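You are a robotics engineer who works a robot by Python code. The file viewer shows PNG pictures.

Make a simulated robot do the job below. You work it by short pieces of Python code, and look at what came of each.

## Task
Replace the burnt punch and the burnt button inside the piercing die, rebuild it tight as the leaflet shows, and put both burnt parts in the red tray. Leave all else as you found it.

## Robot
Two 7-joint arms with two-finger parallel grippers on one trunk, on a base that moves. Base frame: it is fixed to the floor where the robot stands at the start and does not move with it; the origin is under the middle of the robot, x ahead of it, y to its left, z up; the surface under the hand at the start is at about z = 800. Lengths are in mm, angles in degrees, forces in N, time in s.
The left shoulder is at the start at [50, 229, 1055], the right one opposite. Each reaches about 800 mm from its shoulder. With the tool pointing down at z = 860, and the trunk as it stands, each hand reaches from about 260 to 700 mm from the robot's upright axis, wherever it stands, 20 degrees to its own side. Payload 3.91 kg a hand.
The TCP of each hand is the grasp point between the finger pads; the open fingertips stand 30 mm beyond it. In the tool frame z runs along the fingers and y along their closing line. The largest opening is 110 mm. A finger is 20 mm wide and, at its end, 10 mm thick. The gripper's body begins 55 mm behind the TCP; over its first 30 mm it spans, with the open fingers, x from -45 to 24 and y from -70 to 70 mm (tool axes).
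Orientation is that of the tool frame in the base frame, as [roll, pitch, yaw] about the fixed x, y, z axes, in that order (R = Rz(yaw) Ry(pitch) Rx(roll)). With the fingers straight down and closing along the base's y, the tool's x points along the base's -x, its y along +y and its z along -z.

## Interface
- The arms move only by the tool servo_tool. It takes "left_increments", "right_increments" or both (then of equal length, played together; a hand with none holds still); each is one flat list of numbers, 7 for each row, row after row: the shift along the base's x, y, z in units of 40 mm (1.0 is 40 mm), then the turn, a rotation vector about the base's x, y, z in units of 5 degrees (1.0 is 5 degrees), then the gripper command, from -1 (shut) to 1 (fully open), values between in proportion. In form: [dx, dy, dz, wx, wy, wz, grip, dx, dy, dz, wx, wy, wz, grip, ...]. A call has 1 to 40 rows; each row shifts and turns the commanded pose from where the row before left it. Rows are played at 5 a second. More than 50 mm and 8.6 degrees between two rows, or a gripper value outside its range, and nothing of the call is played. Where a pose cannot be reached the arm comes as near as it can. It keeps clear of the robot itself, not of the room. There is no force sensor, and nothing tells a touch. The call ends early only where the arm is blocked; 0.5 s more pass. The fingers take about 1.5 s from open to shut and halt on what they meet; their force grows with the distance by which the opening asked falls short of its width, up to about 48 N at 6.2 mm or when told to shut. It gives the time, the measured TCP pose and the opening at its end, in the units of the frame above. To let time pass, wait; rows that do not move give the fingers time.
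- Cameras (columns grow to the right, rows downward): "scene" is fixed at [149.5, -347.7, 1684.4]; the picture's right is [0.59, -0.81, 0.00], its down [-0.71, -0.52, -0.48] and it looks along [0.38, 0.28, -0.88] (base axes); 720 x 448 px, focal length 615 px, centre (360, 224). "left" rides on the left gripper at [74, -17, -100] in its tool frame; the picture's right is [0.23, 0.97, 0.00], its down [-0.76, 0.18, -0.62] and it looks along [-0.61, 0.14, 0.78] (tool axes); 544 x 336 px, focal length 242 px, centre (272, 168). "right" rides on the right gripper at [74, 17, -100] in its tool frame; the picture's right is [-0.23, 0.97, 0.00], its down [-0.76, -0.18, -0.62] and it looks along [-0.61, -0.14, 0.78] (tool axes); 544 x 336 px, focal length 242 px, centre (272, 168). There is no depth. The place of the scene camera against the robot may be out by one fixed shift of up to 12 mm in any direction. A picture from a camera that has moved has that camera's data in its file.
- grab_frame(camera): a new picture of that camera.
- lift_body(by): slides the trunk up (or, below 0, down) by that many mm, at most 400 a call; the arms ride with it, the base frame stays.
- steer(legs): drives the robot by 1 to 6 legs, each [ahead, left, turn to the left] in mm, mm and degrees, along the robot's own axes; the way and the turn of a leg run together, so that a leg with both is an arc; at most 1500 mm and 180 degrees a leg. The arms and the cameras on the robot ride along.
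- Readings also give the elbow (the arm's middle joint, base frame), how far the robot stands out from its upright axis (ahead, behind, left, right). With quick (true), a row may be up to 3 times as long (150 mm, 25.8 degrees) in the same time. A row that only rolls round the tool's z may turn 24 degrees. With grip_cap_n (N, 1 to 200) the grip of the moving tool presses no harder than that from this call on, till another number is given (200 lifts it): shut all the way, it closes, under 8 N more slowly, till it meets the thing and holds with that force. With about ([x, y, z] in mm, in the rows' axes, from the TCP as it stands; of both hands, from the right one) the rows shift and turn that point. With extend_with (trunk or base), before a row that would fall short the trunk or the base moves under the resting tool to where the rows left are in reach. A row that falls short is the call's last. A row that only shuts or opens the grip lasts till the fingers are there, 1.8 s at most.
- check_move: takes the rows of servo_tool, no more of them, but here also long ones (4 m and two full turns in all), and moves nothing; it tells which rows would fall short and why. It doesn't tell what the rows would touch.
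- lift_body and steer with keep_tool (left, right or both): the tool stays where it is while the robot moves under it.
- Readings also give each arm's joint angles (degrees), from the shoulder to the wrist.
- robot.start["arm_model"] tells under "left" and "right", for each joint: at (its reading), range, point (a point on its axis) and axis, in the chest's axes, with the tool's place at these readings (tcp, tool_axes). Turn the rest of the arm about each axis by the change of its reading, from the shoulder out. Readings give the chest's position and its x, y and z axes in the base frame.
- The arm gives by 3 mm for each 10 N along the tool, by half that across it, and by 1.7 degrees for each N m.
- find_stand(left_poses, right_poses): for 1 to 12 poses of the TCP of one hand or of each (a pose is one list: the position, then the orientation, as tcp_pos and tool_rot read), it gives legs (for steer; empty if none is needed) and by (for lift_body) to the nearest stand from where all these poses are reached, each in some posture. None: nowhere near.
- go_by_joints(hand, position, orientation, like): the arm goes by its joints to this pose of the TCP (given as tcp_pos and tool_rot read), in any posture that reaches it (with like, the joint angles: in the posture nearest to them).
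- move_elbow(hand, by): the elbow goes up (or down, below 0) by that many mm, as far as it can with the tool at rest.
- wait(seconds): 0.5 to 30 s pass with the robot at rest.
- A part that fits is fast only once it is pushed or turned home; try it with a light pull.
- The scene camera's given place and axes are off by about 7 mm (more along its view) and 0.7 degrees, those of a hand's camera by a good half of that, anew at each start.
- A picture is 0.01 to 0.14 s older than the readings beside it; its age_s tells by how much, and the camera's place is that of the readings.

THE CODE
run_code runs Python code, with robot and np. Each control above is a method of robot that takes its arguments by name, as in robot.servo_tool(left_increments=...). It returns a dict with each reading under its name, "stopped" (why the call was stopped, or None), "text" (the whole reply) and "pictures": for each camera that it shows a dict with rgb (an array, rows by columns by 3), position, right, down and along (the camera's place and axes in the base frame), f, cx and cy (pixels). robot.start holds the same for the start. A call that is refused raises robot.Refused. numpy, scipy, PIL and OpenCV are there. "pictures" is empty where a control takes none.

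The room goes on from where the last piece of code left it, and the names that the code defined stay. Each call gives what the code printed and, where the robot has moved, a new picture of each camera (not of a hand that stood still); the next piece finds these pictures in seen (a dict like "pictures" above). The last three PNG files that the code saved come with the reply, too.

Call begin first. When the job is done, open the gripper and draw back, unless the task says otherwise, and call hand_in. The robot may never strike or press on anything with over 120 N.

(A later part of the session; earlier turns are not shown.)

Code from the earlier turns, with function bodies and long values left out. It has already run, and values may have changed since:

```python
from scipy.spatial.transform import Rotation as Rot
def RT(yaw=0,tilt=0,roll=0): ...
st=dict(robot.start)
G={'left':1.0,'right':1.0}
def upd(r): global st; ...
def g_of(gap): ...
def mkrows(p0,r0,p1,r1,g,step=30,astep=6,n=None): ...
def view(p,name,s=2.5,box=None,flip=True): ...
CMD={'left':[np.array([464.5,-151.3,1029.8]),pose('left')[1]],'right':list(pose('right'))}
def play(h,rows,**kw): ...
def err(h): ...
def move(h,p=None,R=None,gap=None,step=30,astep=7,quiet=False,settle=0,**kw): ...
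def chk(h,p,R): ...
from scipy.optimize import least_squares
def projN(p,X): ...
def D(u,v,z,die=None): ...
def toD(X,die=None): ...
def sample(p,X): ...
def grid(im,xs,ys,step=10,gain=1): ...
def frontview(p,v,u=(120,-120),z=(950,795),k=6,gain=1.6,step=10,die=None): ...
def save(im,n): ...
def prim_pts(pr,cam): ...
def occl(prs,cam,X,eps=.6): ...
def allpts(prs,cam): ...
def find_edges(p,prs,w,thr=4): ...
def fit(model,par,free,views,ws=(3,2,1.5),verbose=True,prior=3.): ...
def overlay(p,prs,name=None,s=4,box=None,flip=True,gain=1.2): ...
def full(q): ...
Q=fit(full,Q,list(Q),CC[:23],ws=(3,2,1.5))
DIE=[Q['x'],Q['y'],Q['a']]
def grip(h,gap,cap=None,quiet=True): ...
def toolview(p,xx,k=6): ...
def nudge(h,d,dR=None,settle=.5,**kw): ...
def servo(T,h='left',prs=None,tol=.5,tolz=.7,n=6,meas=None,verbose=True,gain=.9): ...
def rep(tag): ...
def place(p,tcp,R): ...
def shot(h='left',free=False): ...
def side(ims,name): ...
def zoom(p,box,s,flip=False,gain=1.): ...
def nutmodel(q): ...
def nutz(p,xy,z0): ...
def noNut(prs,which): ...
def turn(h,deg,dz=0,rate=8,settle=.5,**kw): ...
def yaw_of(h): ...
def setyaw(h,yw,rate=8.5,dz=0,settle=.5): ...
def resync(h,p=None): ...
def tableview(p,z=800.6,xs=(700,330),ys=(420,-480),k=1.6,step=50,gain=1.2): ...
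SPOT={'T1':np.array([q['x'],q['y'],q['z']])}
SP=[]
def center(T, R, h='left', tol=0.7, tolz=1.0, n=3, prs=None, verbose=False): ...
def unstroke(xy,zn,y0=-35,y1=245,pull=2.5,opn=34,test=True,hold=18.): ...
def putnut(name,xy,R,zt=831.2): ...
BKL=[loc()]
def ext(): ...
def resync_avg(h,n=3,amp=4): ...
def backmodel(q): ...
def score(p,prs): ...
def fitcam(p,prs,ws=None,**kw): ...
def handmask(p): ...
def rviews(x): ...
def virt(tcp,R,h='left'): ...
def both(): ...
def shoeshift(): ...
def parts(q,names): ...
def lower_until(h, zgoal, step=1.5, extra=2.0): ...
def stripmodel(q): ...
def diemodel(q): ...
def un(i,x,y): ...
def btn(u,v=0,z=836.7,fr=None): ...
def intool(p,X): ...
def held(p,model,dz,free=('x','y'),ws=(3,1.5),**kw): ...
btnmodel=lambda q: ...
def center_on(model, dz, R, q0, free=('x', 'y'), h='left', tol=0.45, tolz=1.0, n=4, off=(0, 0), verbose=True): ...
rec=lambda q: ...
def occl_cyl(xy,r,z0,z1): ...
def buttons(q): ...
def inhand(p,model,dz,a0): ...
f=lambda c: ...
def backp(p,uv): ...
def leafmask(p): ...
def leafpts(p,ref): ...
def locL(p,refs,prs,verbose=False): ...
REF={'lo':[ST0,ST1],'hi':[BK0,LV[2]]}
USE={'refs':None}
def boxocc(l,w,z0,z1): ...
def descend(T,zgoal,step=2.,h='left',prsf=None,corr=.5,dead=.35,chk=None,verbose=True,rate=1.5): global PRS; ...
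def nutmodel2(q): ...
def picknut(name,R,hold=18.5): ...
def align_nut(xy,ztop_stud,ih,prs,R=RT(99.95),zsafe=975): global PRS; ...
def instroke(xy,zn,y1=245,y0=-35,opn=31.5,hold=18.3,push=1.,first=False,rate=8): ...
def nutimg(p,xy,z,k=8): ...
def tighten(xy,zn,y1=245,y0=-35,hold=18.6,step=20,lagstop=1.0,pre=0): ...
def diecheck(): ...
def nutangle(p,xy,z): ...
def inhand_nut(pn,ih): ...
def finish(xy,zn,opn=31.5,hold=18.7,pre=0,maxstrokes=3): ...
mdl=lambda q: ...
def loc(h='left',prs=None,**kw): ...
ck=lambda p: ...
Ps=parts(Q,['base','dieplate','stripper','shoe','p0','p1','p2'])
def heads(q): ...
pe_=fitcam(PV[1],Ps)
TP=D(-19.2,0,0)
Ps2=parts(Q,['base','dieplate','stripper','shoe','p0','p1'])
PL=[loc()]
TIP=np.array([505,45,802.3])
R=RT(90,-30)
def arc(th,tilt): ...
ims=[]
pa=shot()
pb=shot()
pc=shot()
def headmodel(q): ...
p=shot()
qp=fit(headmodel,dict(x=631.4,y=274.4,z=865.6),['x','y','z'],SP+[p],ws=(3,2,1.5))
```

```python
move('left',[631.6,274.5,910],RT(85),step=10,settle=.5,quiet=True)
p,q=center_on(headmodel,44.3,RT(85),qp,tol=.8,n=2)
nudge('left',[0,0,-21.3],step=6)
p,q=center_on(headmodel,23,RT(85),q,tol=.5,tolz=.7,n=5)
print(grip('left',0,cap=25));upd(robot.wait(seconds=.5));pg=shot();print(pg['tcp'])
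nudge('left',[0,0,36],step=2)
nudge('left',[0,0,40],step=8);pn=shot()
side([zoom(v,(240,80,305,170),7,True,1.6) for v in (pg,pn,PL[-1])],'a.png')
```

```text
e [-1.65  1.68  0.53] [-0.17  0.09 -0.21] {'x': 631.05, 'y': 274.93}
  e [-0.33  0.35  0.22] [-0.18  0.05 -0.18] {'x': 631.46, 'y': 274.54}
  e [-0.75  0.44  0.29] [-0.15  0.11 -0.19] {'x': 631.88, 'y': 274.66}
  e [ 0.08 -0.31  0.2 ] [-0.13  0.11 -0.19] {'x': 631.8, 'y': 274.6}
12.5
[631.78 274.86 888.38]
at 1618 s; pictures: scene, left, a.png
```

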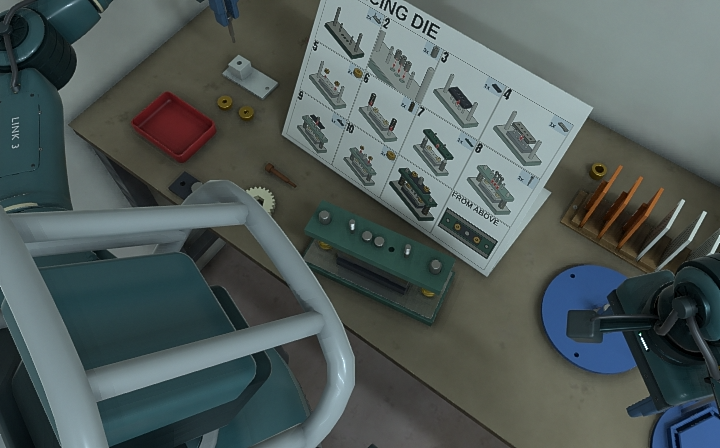

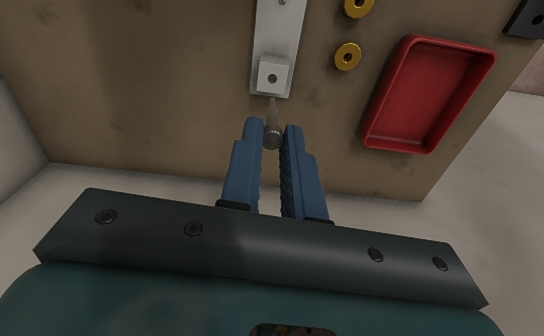

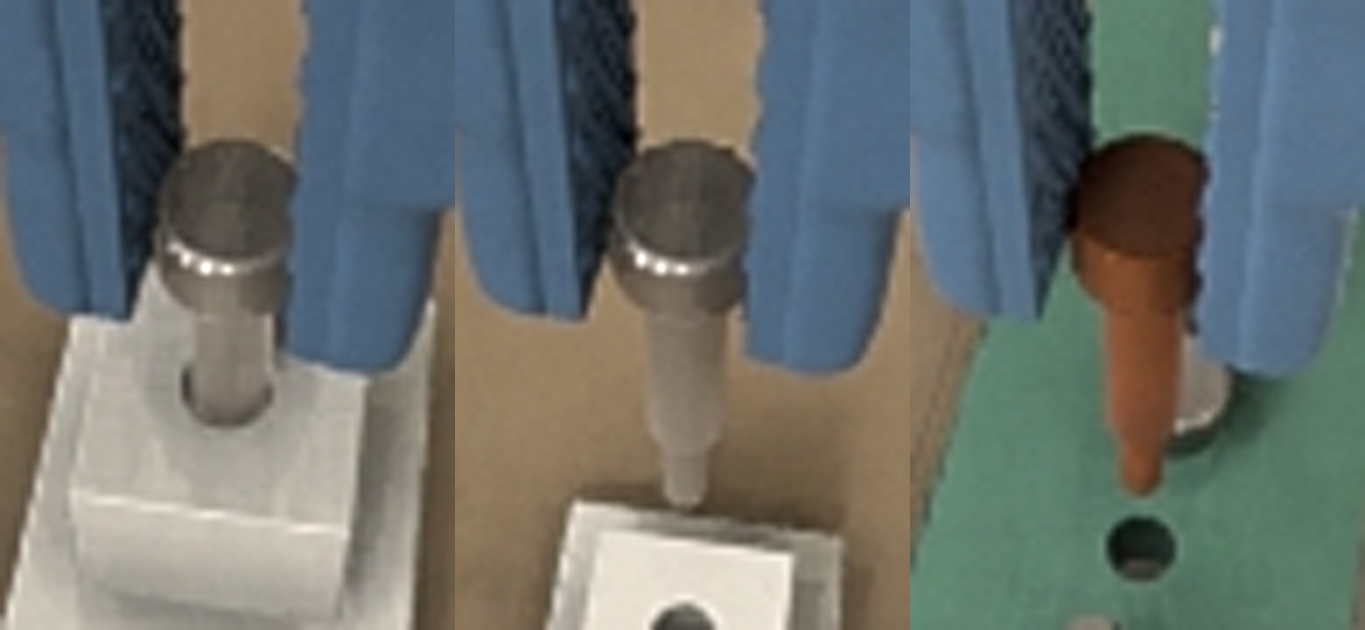

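```python
resync('left',pn)
move('left',[600,230,1035],RT(88),quiet=True)
TN=D(-18.7,0,0)
move('left',[TN[0],TN[1],1035],RT(99.95),step=25,quiet=True)
move('left',[TN[0],TN[1],1000],RT(99.95),step=8,settle=.5,quiet=True)
USE['refs']=[pe_,PL[-2]]
pf=lambda z:Ps2+occl_cyl(TP,7.5,max(z-32,896),z-22)+occl_cyl(TP,4,896,max(z-30,897))
PRS=pf(1000);p=center([TN[0],TN[1],1000],RT(99.95),tol=.6,verbose=True)
nudge('left',[0,0,-15],step=4)
PRS=pf(985);p=center([TN[0],TN[1],985],RT(99.95),tol=.4,n=5,verbose=True)
lg=descend(TN,972,2.5,prsf=pf)
side([zoom(v,(240,70,305,170),6,True,1.6) for v in (p,PL[-2],lg[-2],PL[-3])],'a.png')
```

```text
e [-1.14  0.28 -0.06] [-0.21  0.01 -0.18] (92, 150, 0.05)
  e [ 0.28  0.06 -1.02] [-0.2   0.01 -0.16] (88, 155, 0.05)
  e [0.31 0.15 0.2 ] [-0.21  0.01 -0.16] (90, 147, 0.04)
  e [0.68 0.71 0.78] [-0.22  0.01 -0.19] (85, 160, 0.04)
  e [-0.15  0.1  -0.34] [-0.21  0.03 -0.19] (83, 168, 0.05)
   [ -0.16   0.08 982.66] (83, 152, 0.04) 
   [ -0.21   0.06 980.15] (82, 151, 0.04) 
   [ -0.3    0.1  977.65] (82, 150, 0.04) 
   [  0.59  -0.24 975.32] (83, 157, 0.03) 
   [  0.18  -0.09 972.75] (84, 147, 0.04) 
   [  0.22  -0.03 972.8 ] (84, 147, 0.04) 
   [ -0.2    0.19 971.38] (86, 148, 0.04)
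at 1638 s; pictures: scene, left, a.png
```

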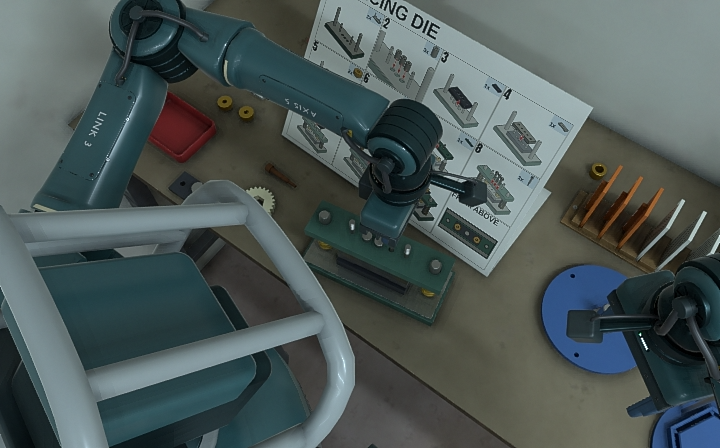

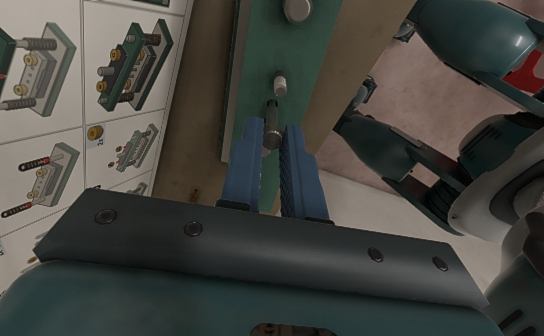

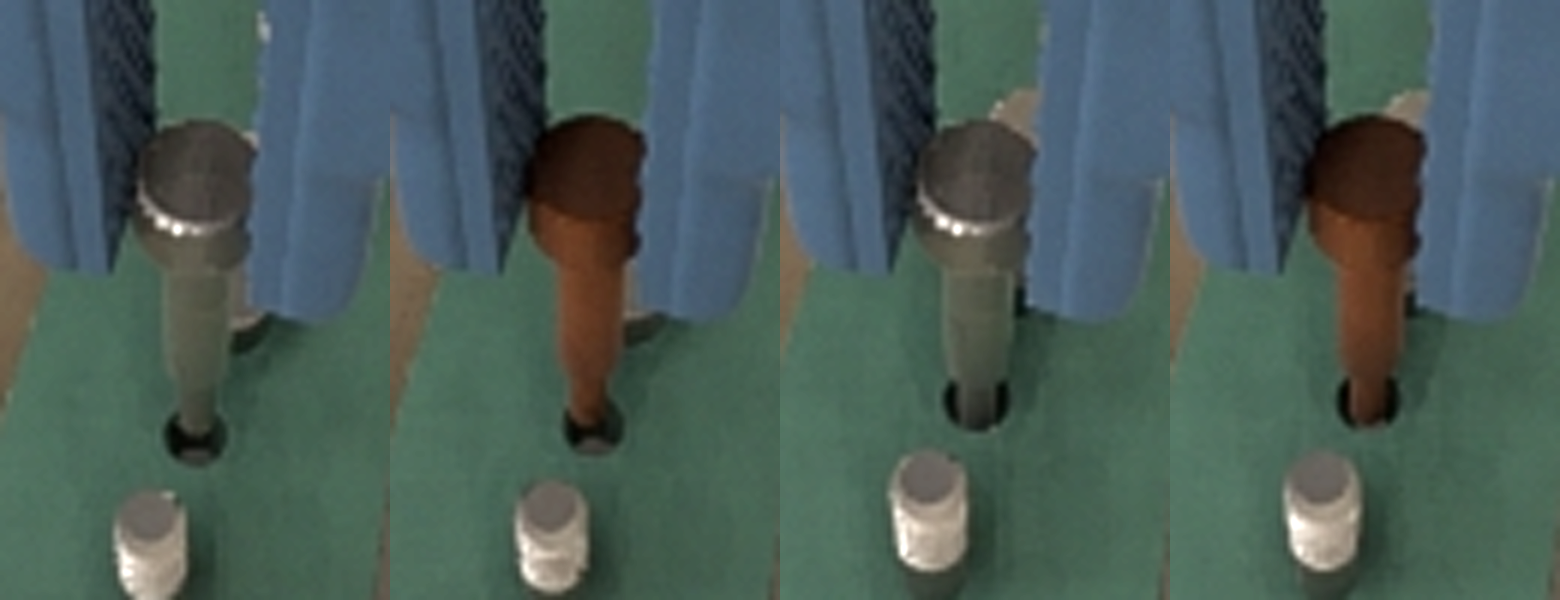

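```python
TN=D(-18.85,0,0)
ck=lambda p:intool(p,held(p,lambda q:headmodel(q)[:1],23)[0])
lg=descend(TN,937,3.5,prsf=pf,chk=ck)
if lg[-1]['tcp'][2]<938.5: lg+=descend(TN,926.3,2,prsf=pf,chk=ck)
side([zoom(v,(240,90,305,175),7,True,1.6) for v in (lg[-1],PL[0])],'a.png')
```

```text
[ -0.17   0.33 967.6 ] (88, 144, 0.03) [ 0.32 -0.42 23.  ]
   [ -0.54  -0.25 963.87] (95, 140, 0.04) [ 0.22 -0.39 23.  ]
   [  0.13  -0.2  960.5 ] (94, 155, 0.03) [ 0.1  -0.43 23.  ]
   [  0.11  -0.29 957.22] (93, 151, 0.04) [ 0.4  -0.32 23.  ]
   [  0.24  -0.05 953.75] (94, 177, 0.04) [ 0.23 -0.42 23.  ]
   [  0.59   0.4  950.13] (96, 173, 0.04) [ 0.28 -0.4  23.  ]
   [  0.09  -0.36 945.87] (100, 166, 0.04) [ 0.27 -0.4  23.  ]
   [  0.08  -0.25 942.4 ] (101, 160, 0.05) [ 0.17 -0.41 23.  ]
   [  0.08  -0.29 938.69] (103, 147, 0.05) [ 0.28 -0.33 23.  ]
   [  0.61   0.45 936.4 ] (103, 145, 0.05) [ 0.05 -0.35 23.  ]
   [  0.04   0.22 934.9 ] (102, 150, 0.04) [ 0.33 -0.44 23.  ]
   [  0.09   0.32 932.74] (106, 132, 0.05) [ 0.1  -0.34 23.  ]
   [  0.1    0.28 931.7 ] (107, 142, 0.05) [ 0.14 -0.39 23.  ]
   [ -0.2   -0.04 928.69] (105, 132, 0.05) [ 0.16 -0.31 23.  ]
   [ -0.14   0.14 926.55] (106, 135, 0.05) [ 0.15 -0.35 23.  ]
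at 1657 s; pictures: scene, left, a.png
```

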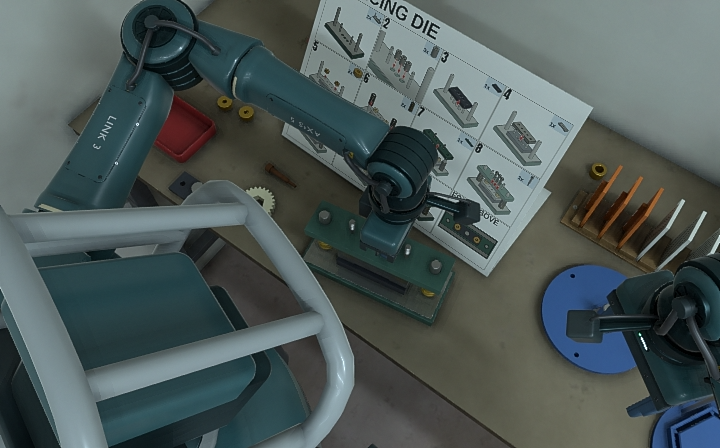

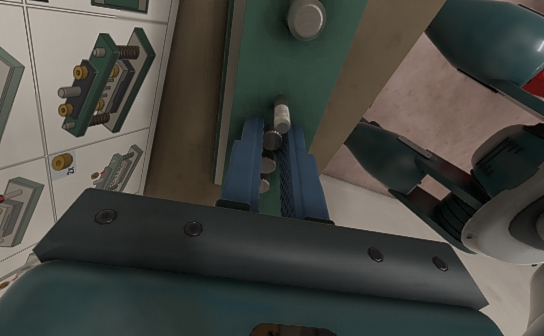

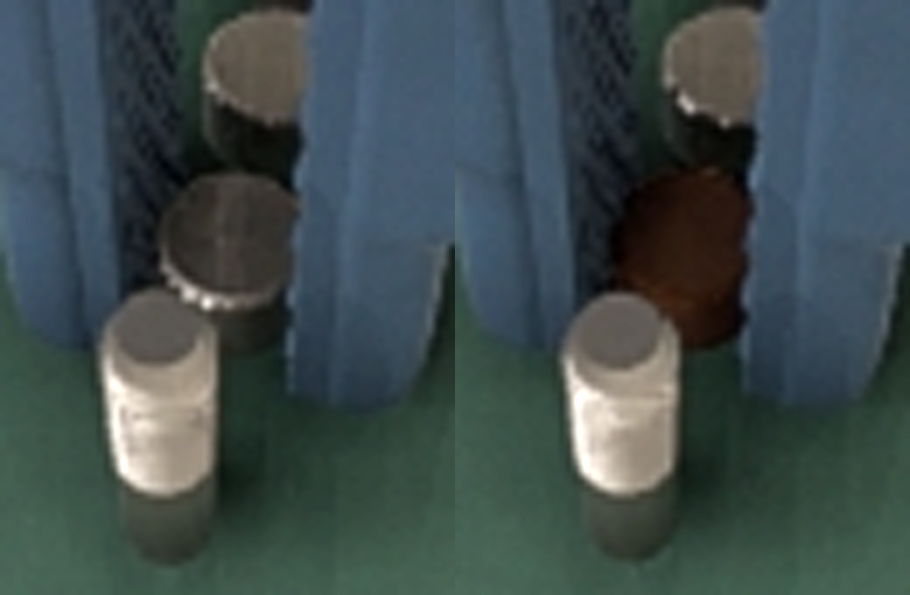

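```python
play('left',[[0,0,0,0,0,0,g_of(g)] for g in (10,12,14,16,18,20)]);grip('left',30);upd(robot.wait(seconds=.5))
USE['refs']=None;PRS=Ps2
nudge('left',[0,0,40],step=8);PV2=[loc()];resync('left',PV2[0])
for pp,R in [(D(0,0,975),RT(55)),(D(0,-25,975),RT(10,10))]:
    move('left',pp,R,settle=.5,quiet=True)
    if R is not None and len(PV2)==2: grip('left',70);upd(robot.wait(seconds=.5))
    PV2.append(loc())
def heads(q):
    fr=tuple(DIE);P=[('box',fr,(-105,105,-27,27,880,896),'')]
    for i in range(3): P+=[('cyl',fr,(q['u%d'%i],q['v%d'%i],6.85,896,q['z%d'%i]),'t')]
    for s in (1,-1): P+=[('cyl',fr,(s*42,0,3.8,897,927),'')]
    return P
qh=dict(u0=19,v0=0,u1=0,v1=0,u2=-19,v2=0,z0=904.3,z1=904.3,z2=904.3)
qh=fit(heads,qh,list(qh),PV2,ws=(2,1.5))
overlay(PV2[-1],parts(Q,['base','shoe','p0','p1','p2']),'a.png',s=5)
```

```text
{'u0': 18.57, 'v0': -0.01, 'u1': -0.27, 'v1': 0.15, 'u2': -19.58, 'v2': -0.12, 'z0': 904.96, 'z1': 904.67, 'z2': 904.63} n 225 med 0.16
at 1668 s; pictures: scene, left, a.png
```

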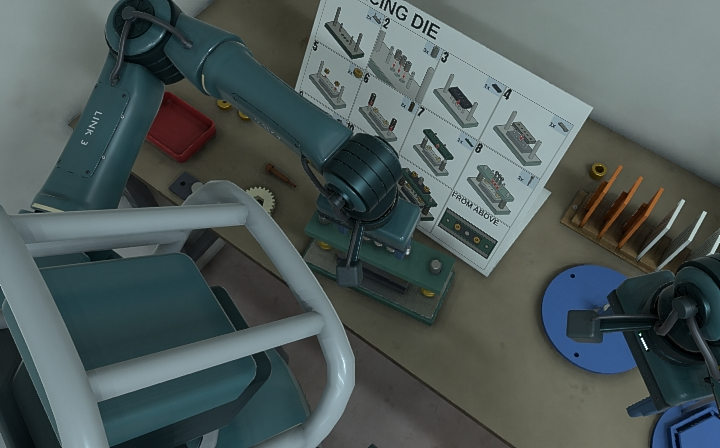

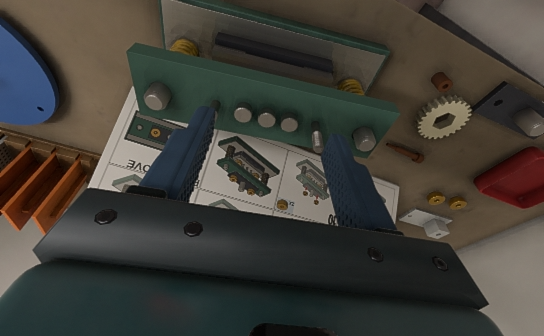

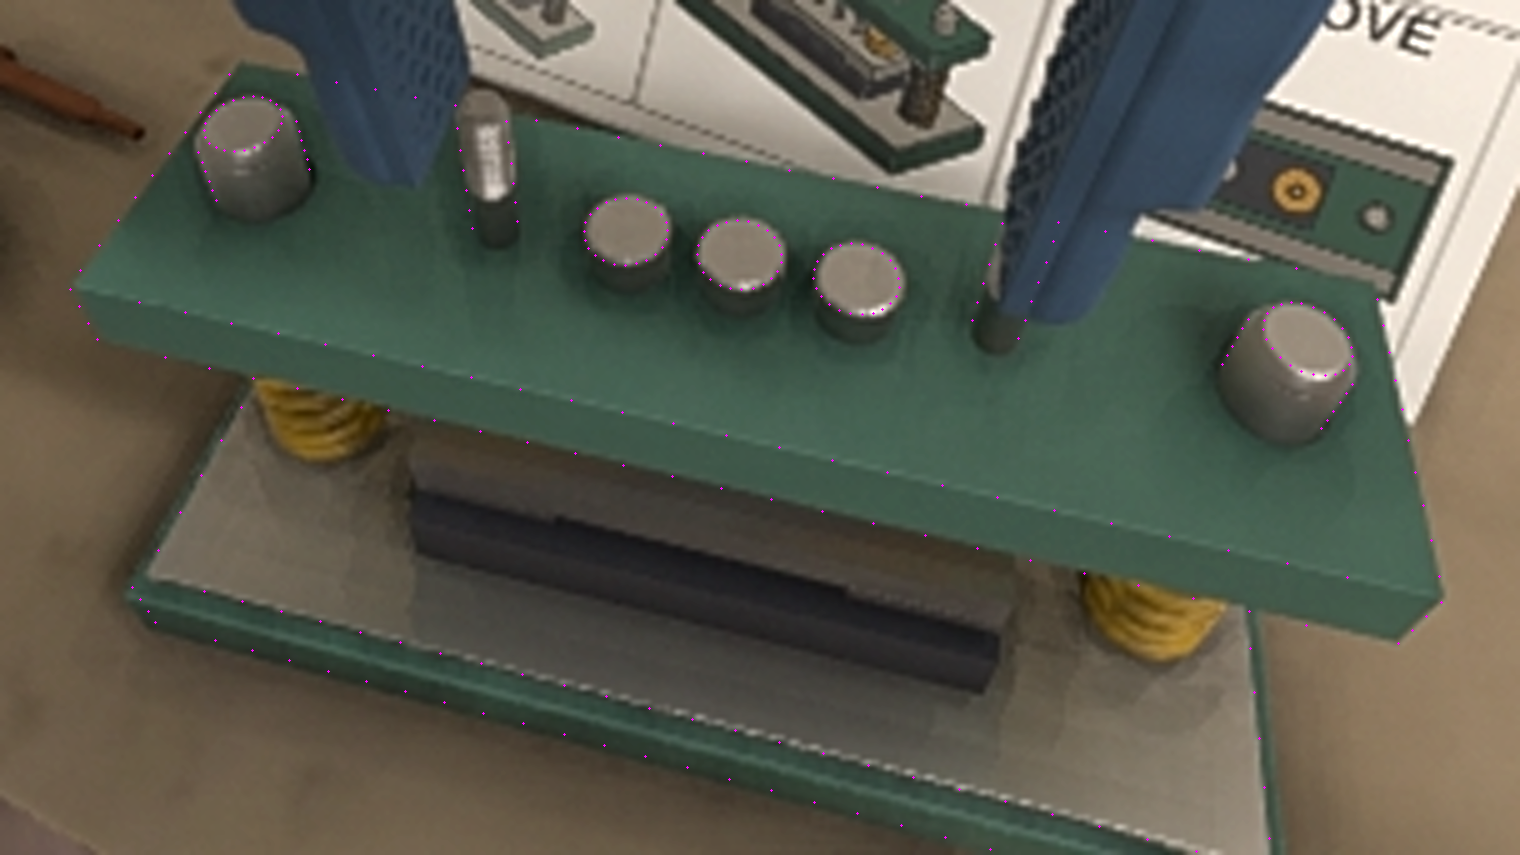

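```python
USE['refs']=None
nudge('left',[0,0,25],step=15,settle=0)
b=SPOT['back']
chk('left',[b['x'],b['y'],1000],RT(90))
move('left',[430,-50,1000],RT(60),quiet=True);ext()
move('left',[b['x'],b['y']-60,1000],RT(90),quiet=True);ext()
move('left',[b['x'],b['y'],980],RT(90),settle=.5);ext()
grip('left',34,cap=200)
move('left',[b['x'],b['y'],900],RT(90),step=15,settle=.5);ext()
p=shot()
qb=fit(backmodel,dict(b),['x','y','a'],[p])
overlay(p,backmodel(qb),'a.png',s=3,box=(100,0,450,336))
```

```text
every row is in reach
left extent y 302.5 elbow [367.9, 244.9, 1147.6]
left extent y 404.2 elbow [250.4, 344.9, 1110.0]
left cmd [397.5  152.55 980.  ] err [ 2.   -0.35 -1.3 ] [-0.6  0.3 -0.1] gap 70.4 q [110.9, 80.0, -87.6, 127.8, -72.0, 105.4, -40.0] t 1674.2
left extent y 424.3 elbow [199.7, 362.8, 1084.2]
left cmd [397.5  152.55 900.  ] err [-0.    2.35 -0.7 ] [-0.6  0.3 -0.1] gap 34.6 q [100.3, 83.6, -93.3, 132.1, -83.9, 94.1, -41.8] t 1677.0
left extent y 428.3 elbow [185.9, 365.2, 1066.3]
{'x': 397.33, 'y': 151.91, 'a': 0.71} n 123 med 0.2
at 1677 s; pictures: scene, left, a.png
```

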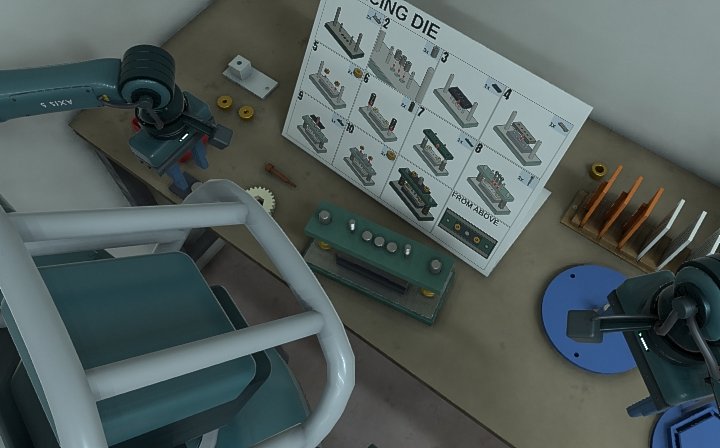

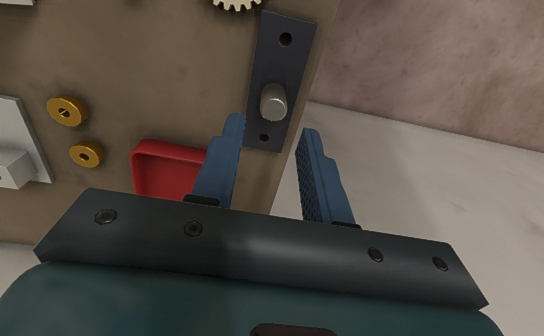

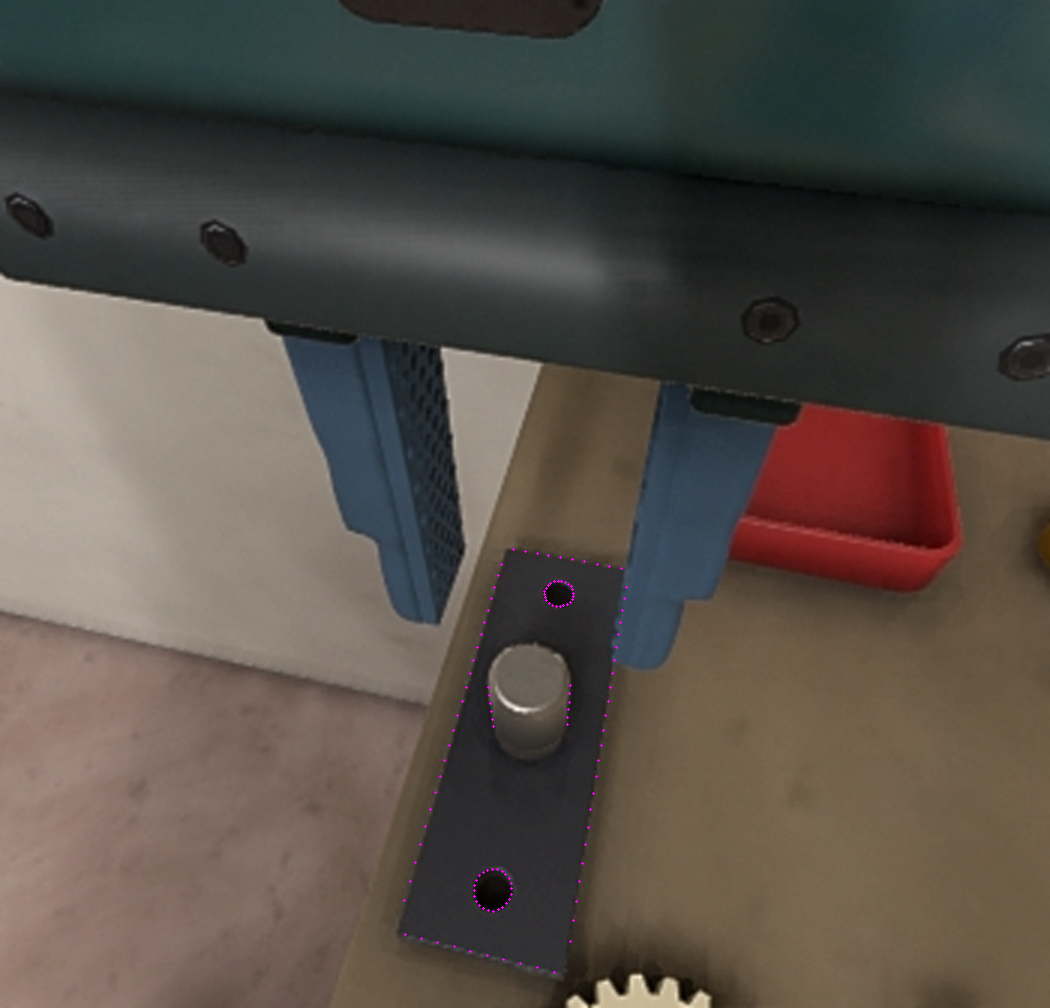

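```python
Rb=RT(90+qb['a'])
move('left',[qb['x'],qb['y'],875],Rb,step=10,settle=.5,quiet=True);ext()
p,qb=center_on(backmodel,74,Rb,qb,free=('x','y','a'),tol=.7,n=2);ext()
nudge('left',[0,0,-16],step=6);ext()
if st['chest position'][1]+st['stands out'][2]<435:
    nudge('left',[0,0,-16],step=6);ext()
    p,qb=center_on(backmodel,41.6,RT(90+qb['a']),qb,free=('x','y','a'),tol=.5,n=3);ext()
overlay(p,backmodel(qb),'a.png',s=3,box=(100,0,450,336))
```

```text
left extent y 429.3 elbow [185.9, 368.2, 1059.1]
  e [ 0.19 -2.12  0.09] [ 0.53 -0.32  0.44] {'x': 396.99, 'y': 152.63, 'a': 0.65}
  e [ 0.06  0.26 -0.02] [ 0.33  0.13 -0.17] {'x': 397.91, 'y': 151.03, 'a': 0.62}
left extent y 429.4 elbow [184.2, 367.6, 1060.7]
left extent y 429.3 elbow [185.0, 366.9, 1057.5]
left extent y 428.3 elbow [187.3, 366.4, 1055.3]
  e [-0.09  0.05 -0.3 ] [ 0.28  0.14 -0.24] {'x': 397.13, 'y': 151.73, 'a': 0.82}
left extent y 428.3 elbow [187.3, 366.4, 1055.3]
at 1682 s; pictures: scene, left, a.png
```

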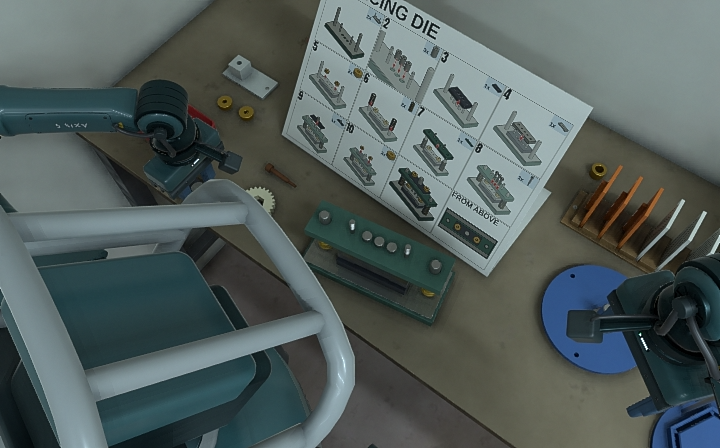

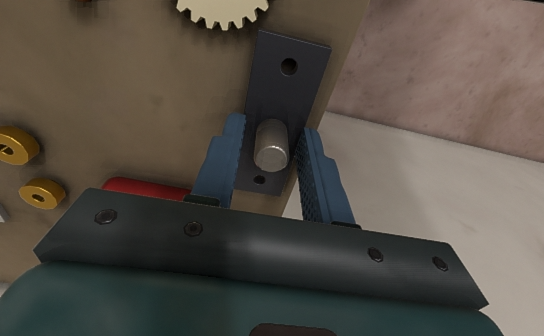

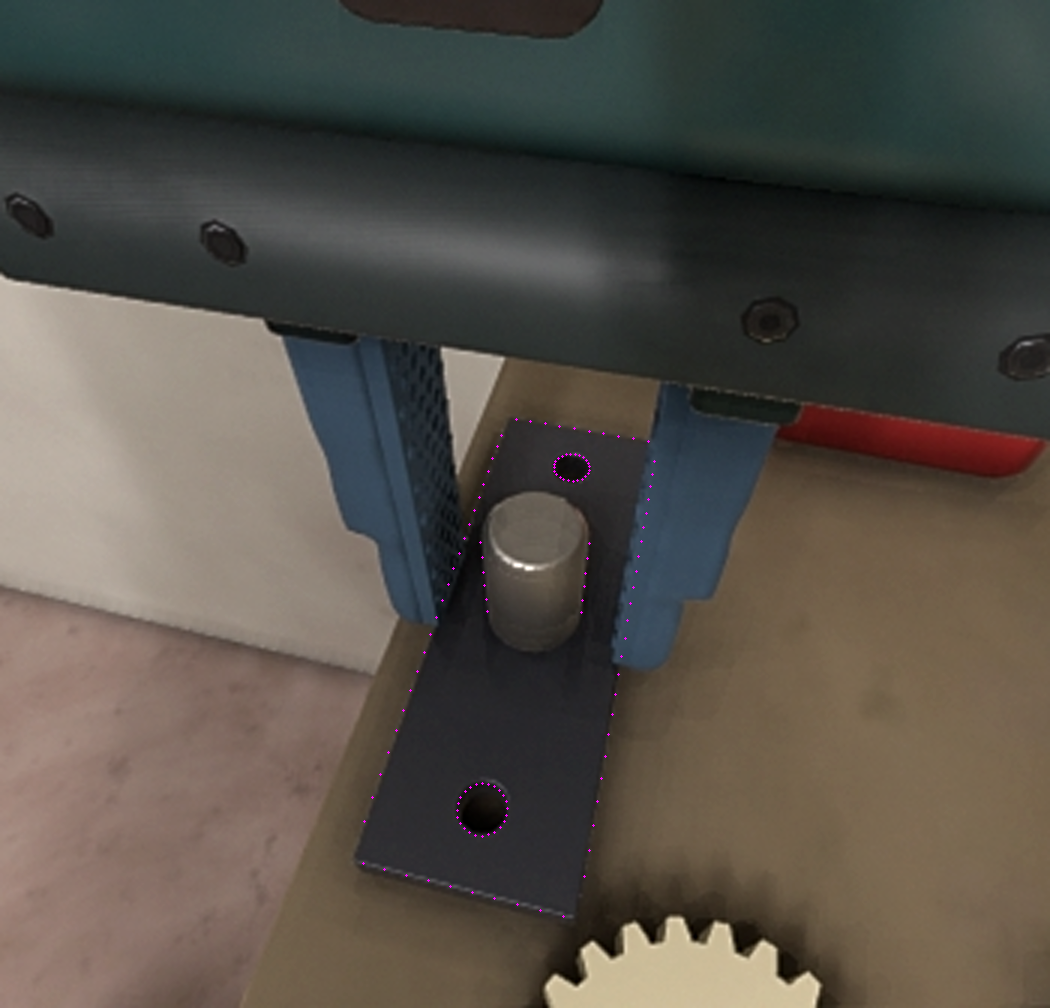

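```python
g=grip('left',0,cap=200);upd(robot.wait(seconds=.5));print('gap',g,st['left_finger_gap'])
pg=shot();print('on table',inhand(pg,backmodel,41.6,qb['a']))
nudge('left',[0,0,6],step=3,settle=0)
nudge('left',[0,-10,44],step=8);ext()
pb=shot();ihb=inhand(pb,backmodel,41.6,qb['a']);print('lifted',ihb)
X,qq=held(pb,backmodel,41.6,('x','y','z','a'),a=qb['a'])
overlay(pb,backmodel(qq),'a.png',s=3,box=(100,0,450,336))
print('BKL',inhand(BKL,backmodel,41.6,9.95))
side([zoom(BKL,(180,0,400,230),3),zoom(pb,(180,0,400,230),3)],'b.png')
```

```text
gap 19.2 19.1
on table (array([-0.86, -0.17, 42.9 ]), np.float64(-0.2677479226850902))
left extent y 426.8 elbow [194.1, 363.7, 1069.7]
lifted (array([-0.99, -0.11, 43.36]), np.float64(-0.14877488843338094))
Traceback (most recent call last):
  File "code120", line 8, in <module>
    print('BKL',inhand(BKL,backmodel,41.6,9.95))
                ~~~~~~^^^^^^^^^^^^^^^^^^^^^^^^^
  File "code81", line 12, in inhand
    X,q=held(p,model,dz,('x','y','z','a'),a=a0);xx=p['R'].apply([-1,0,0]);return intool(p,X),q['a']-(np.degrees(np.arctan2(xx[1],xx[0]))-90)
        ~~~~^^^^^^^^^^^^^^^^^^^^^^^^^^^^^^^^^^^
  File "code75", line 10, in held
    X=p['tcp']+p['R'].apply([0,0,dz]);q=fit(model,dict(x=X[0],y=X[1],z=X[2],**kw),list(free),[p],ws=ws,verbose=False);return np.array([q['x'],q['y'],q['z']]),q
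      ~^^^^^^^
TypeError: list indices must be integers or slices, not str
at 1687 s; pictures: scene, left, a.png
```

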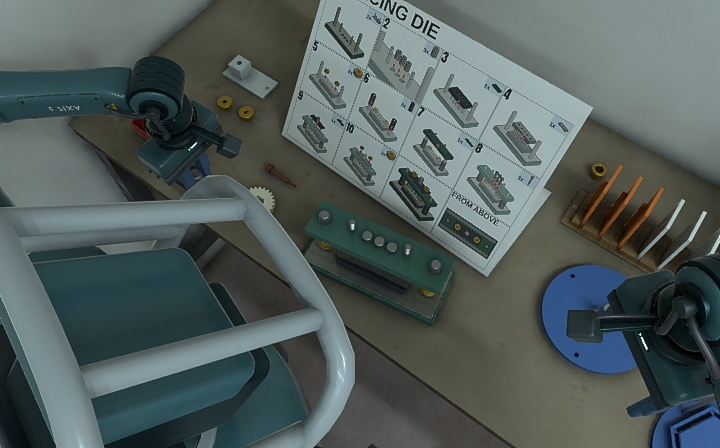

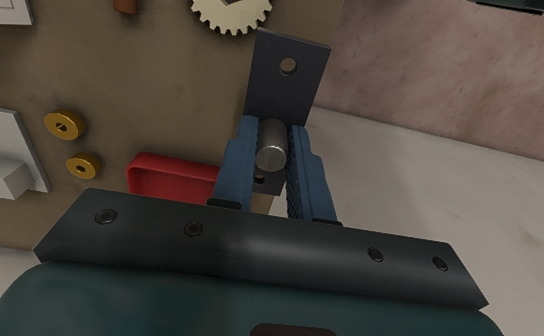

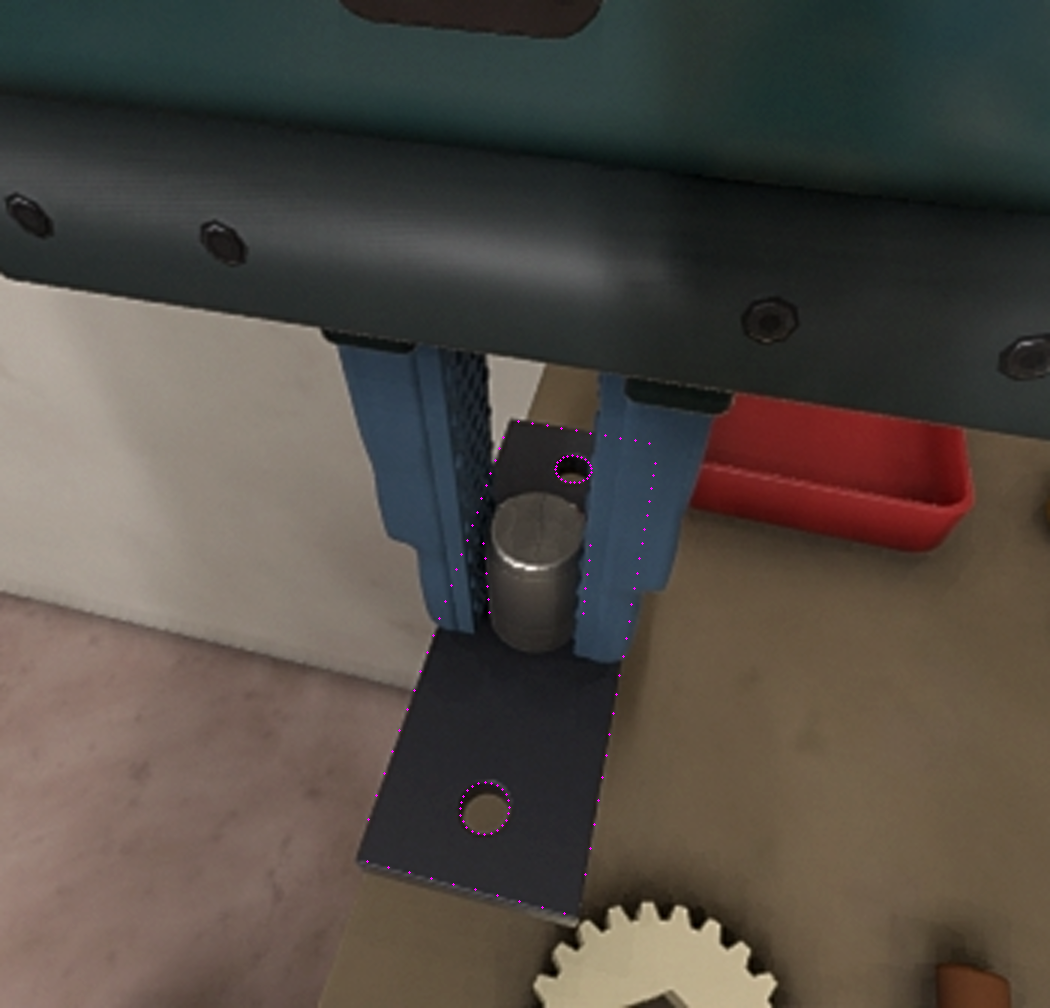

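```python
print(len(BKL),[np.round(p['tcp'],1) for p in BKL])
for p_ in BKL: print(inhand(p_,backmodel,41.6,9.95), held(p_,backmodel,41.6,('x','y','a'),a=9.95)[1])
print('now',held(pb,backmodel,41.8,('x','y','a'),a=.7)[1], intool(pb,held(pb,backmodel,41.8,('x','y','a'),a=.7)[0]))
nudge('left',[0,-20,110],step=20,settle=0)
move('left',D(0,0,1002),RT(99.95),step=25,settle=.5);ext()
USE['refs']=REF['hi']
PRS=Ps+boxocc(58,23,1002-44,1002-34)
p=loc();print(toD(p['tcp']),toD(p['read']),p['nfit'])
overlay(p,Ps,'a.png',s=3,box=(100,0,450,336))
```

```text
5 [array([ 463.6, -150.5,  945.9]), array([ 464.7, -149.3,  948.1]), array([ 463.1, -149.1,  956.2]), array([ 464.4, -148.7,  969. ]), array([ 461.8, -149.4,  988.6])]
(array([ 0.53, -0.31, 40.55]), np.float64(-0.34104553183693653)) {'x': np.float64(463.9434113739869), 'y': np.float64(-150.85717542661013), 'z': np.float64(904.2747636768014), 'a': np.float64(9.573370752883639)}
(array([ 0.61, -0.17, 40.37]), np.float64(-0.31327277637049455)) {'x': np.float64(464.95044036921917), 'y': np.float64(-149.7495116029005), 'z': np.float64(906.5357958580474), 'a': np.float64(9.784854442741622)}
(array([ 0.6 , -0.16, 40.41]), np.float64(-0.16372612989673385)) {'x': np.float64(463.3468330544693), 'y': np.float64(-149.46853054093987), 'z': np.float64(914.6073810166281), 'a': np.float64(9.821974908004663)}
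(array([ 0.66, -0.27, 40.21]), np.float64(-0.39770269750657405)) {'x': np.float64(464.633212201937), 'y': np.float64(-149.1113776863796), 'z': np.float64(927.4059103765636), 'a': np.float64(9.733570486885657)}
(array([ 0.59, -0.23, 40.26]), np.float64(-0.5253676812296195)) {'x': np.float64(461.8953268169642), 'y': np.float64(-149.70638827290063), 'z': np.float64(946.987299510593), 'a': np.float64(9.681822999337268)}
now {'x': np.float64(397.7382054711341), 'y': np.float64(140.52226365513033), 'z': np.float64(849.9830492626255), 'a': np.float64(0.510169406535842)} [-0.61 -0.3  41.8 ]
left cmd [ 463.61 -150.37 1002.  ] err [-0.21 -0.03 -1.3 ] [-0.12  0.08 -0.15] gap 19.1 q [109.3, 18.9, -86.5, 102.0, -69.9, 95.4, 4.1] t 1691.5
left extent y 194.9 elbow [417.0, 142.0, 1156.4]
[  -0.32   -0.15 1001.83] [   0.01   -0.21 1000.7 ] (35, 63, 0.09)
at 1691 s; pictures: scene, left, a.png
```

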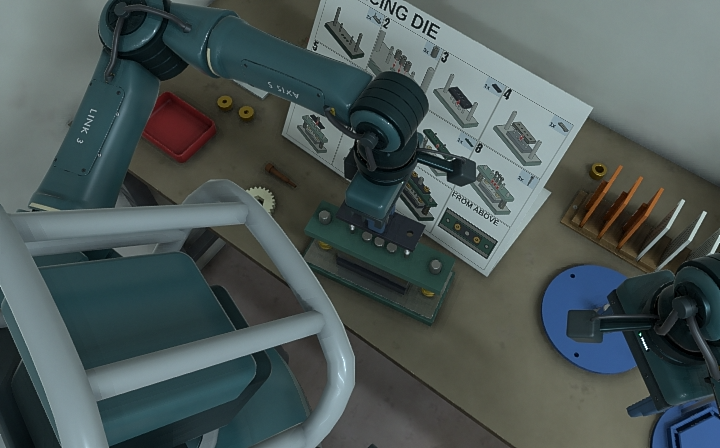

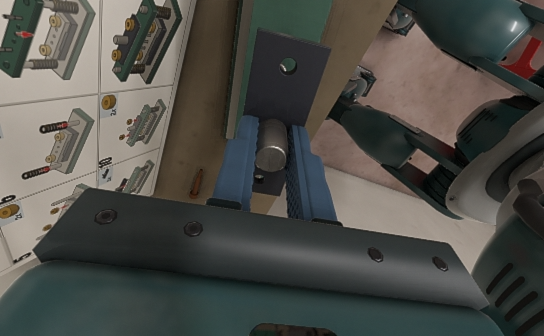

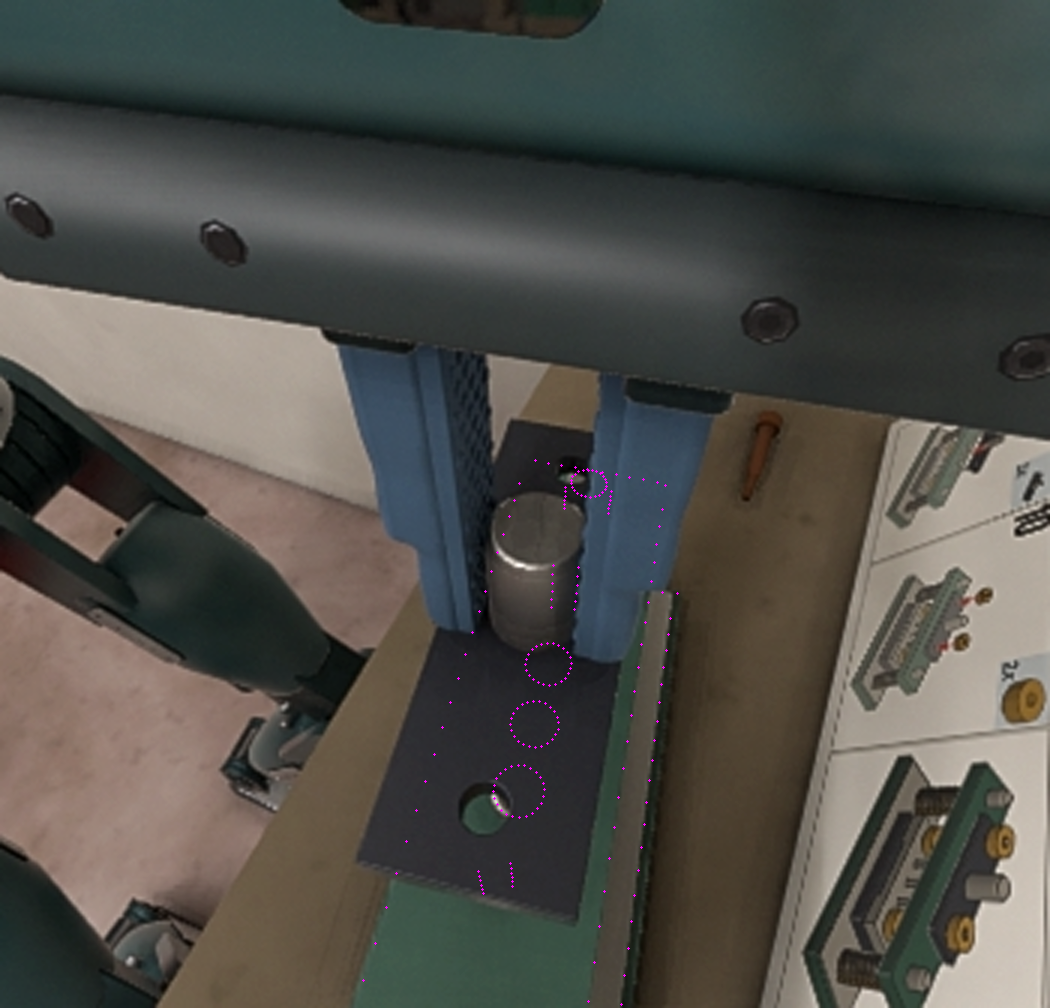

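```python
side([zoom(BKL[-1],(220,10,350,210),5,gain=1.6),zoom(pb,(220,10,350,210),5,gain=1.6)],'b.png')
def fit6(p,model,dz,a0):
    # fit the camera pose against the held part (6 dof), give the part's pose in the tool frame
    X=p['tcp']+p['R'].apply([0,0,dz]);q=dict(x=X[0],y=X[1],z=X[2],a=a0);prs=model(q)
    x=np.zeros(6)
    def mk(x):
        pp=dict(p);Rr=Rot.from_rotvec(x[3:],degrees=True)
        pp['position']=X+Rr.apply(np.array(p['position'])-X)+x[:3]
        for k in('right','down','along'): pp[k]=Rr.apply(p[k])
        return pp
    for w in(3,2,1.5):
        pp=mk(x);ok,o,n=find_edges(pp,prs,w);P3=allpts(prs,pp['position'])[0]
        so=least_squares(lambda x:np.concatenate([((projN(mk(x),P3)-o)*n).sum(1)[ok],x*.03]),x,loss='cauchy',f_scale=.4);x=so.x
    return p['R'].inv().apply(-x[:3])+[0,0,dz],p['R'].inv().apply(-x[3:]),np.median(abs(so.fun))
for p_,a0 in [(BKL[0],9.95),(BKL[2],9.95),(BKL[-1],9.95),(pg,.7),(pb,.7),(p,9.95)]:
    xx=p_['R'].apply([-1,0,0]);a0=np.degrees(np.arctan2(xx[1],xx[0]))-90
    print(fit6(p_,backmodel,41.6,a0))
```

```text
(array([ 0.25, -0.34, 40.95]), array([ 0.28, -0.69,  0.41]), np.float64(0.16206214992337864))
(array([ 0.45, -0.3 , 40.32]), array([ 0.9 , -0.52,  0.26]), np.float64(0.16141115422909239))
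(array([ 0.37, -0.26, 40.64]), array([ 0.54, -0.49,  0.53]), np.float64(0.1605363773075532))
(array([-1.12, -0.19, 43.37]), array([ 0.62, -0.54,  0.29]), np.float64(0.14427677955531504))
(array([-1.21, -0.04, 43.8 ]), array([-0.29, -0.54,  0.19]), np.float64(0.13586262328181206))
(array([-1.27, -0.08, 43.81]), array([-0.03, -0.82,  0.23]), np.float64(0.12766423602494142))
at 1691 s; pictures: b.png
```

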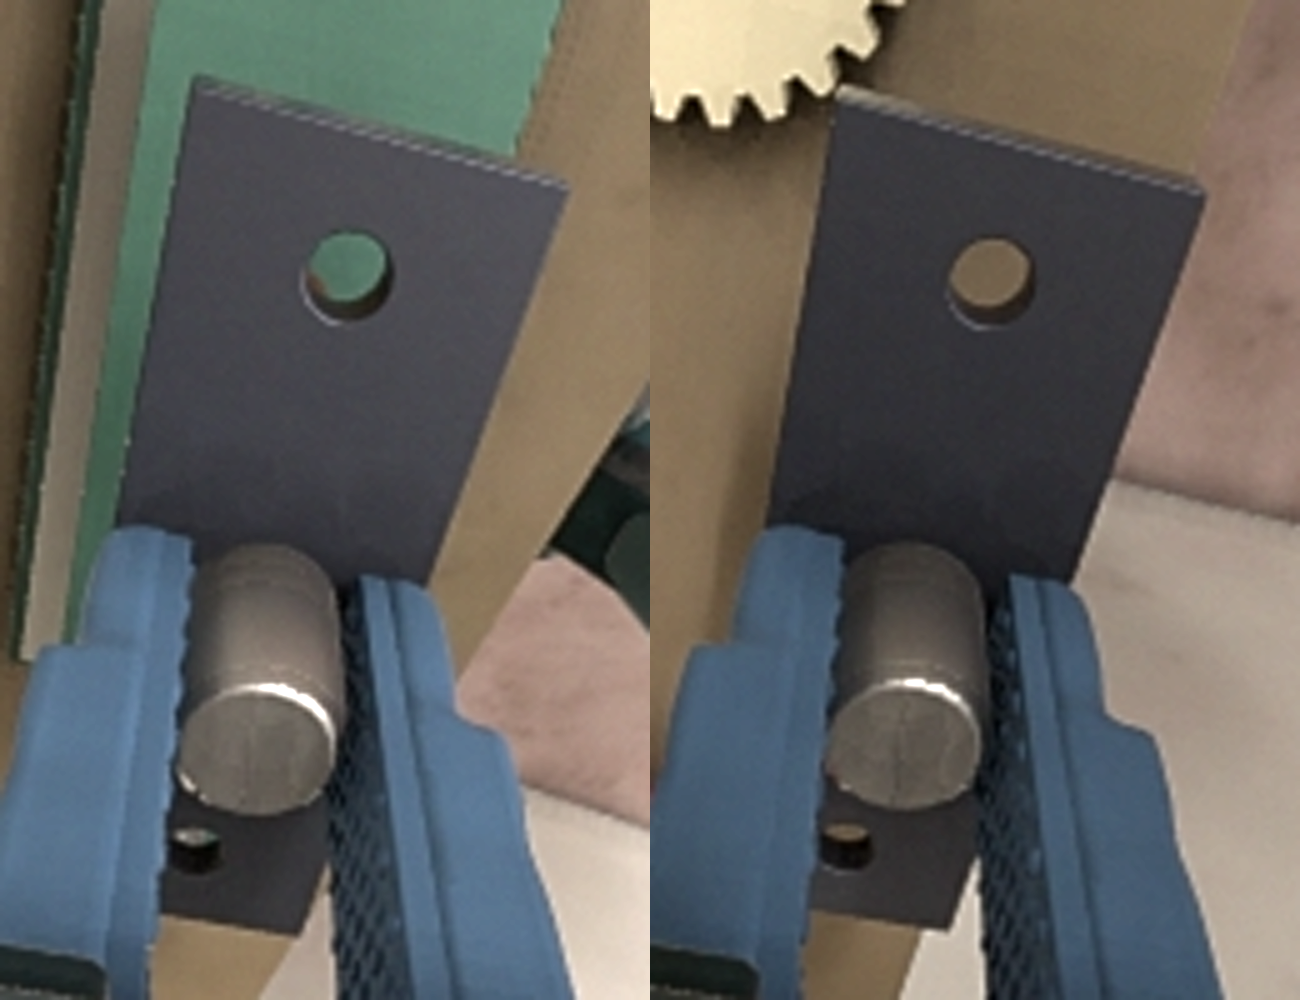

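```python
def pfb(z): return Ps+boxocc(58,23,z-45,z-34)+[('box',tuple(DIE),(-14,14,-32,32,z-32,z+50),'')]
for p_ in BKL:
    pl=locL(p_,USE['refs'],pfb(p_['tcp'][2]+2));X,qq=held(pl,backmodel,41.6,('x','y','z','a'),a=9.95)
    print(toD(pl['tcp']),pl['nfit'],'plate',toD(X),round(qq['a'],2))
ihb=np.array([-.95,-.12,43.3])
Rk=RT(99.95)
Tb=D(0,0,0)-Rk.apply([ihb[0],ihb[1],0])
move('left',[Tb[0],Tb[1],985],Rk,step=6,settle=.5,quiet=True)
PRS=pfb(985);p=center([Tb[0],Tb[1],985],Rk,tol=.5,verbose=True)
nudge('left',[0,0,-9],step=3)
PRS=pfb(976);p=center([Tb[0],Tb[1],976],Rk,tol=.35,n=5,verbose=True)
X,qq=held(p,backmodel,43,('x','y','z','a'),a=9.95);print('plate',toD(X),qq['a'])
overlay(p,Ps,'a.png',s=4,box=(200,0,400,230),gain=1.6)
```

```text
[  0.7   -0.25 945.58] (24, 79, 0.06) plate [  0.1    0.15 905.  ] 9.81
[  1.1    0.41 948.74] (25, 81, 0.04) plate [  0.43   0.64 908.34] 9.95
[  1.1    0.09 957.01] (21, 84, 0.05) plate [  0.43   0.36 916.63] 10.02
[  1.11   0.61 969.04] (22, 69, 0.07) plate [  0.36   0.97 928.84] 9.81
[  1.21  -0.71 989.43] (24, 63, 0.06) plate [  0.57  -0.4  949.18] 9.66
  e [ 0.17  0.09 -0.34] [ 0.07 -0.04  0.03] (26, 62, 0.06)
  e [ 0.91  0.83 -1.63] [ 0.11 -0.05  0.1 ] (24, 69, 0.06)
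  e [ 0.69 -0.5   0.64] [0.08 0.02 0.09] (24, 69, 0.07)
  e [-0.96  0.58  0.7 ] [ 0.03 -0.01  0.07] (24, 70, 0.05)
  e [-0.46 -0.4  -0.3 ] [ 0.08 -0.01  0.08] (24, 67, 0.06)
  e [ 0.23  0.15 -0.16] [ 0.11 -0.01  0.1 ] (24, 68, 0.05)
plate [ -0.35  -0.08 933.43] 9.598508913670956
at 1698 s; pictures: scene, left, a.png
```

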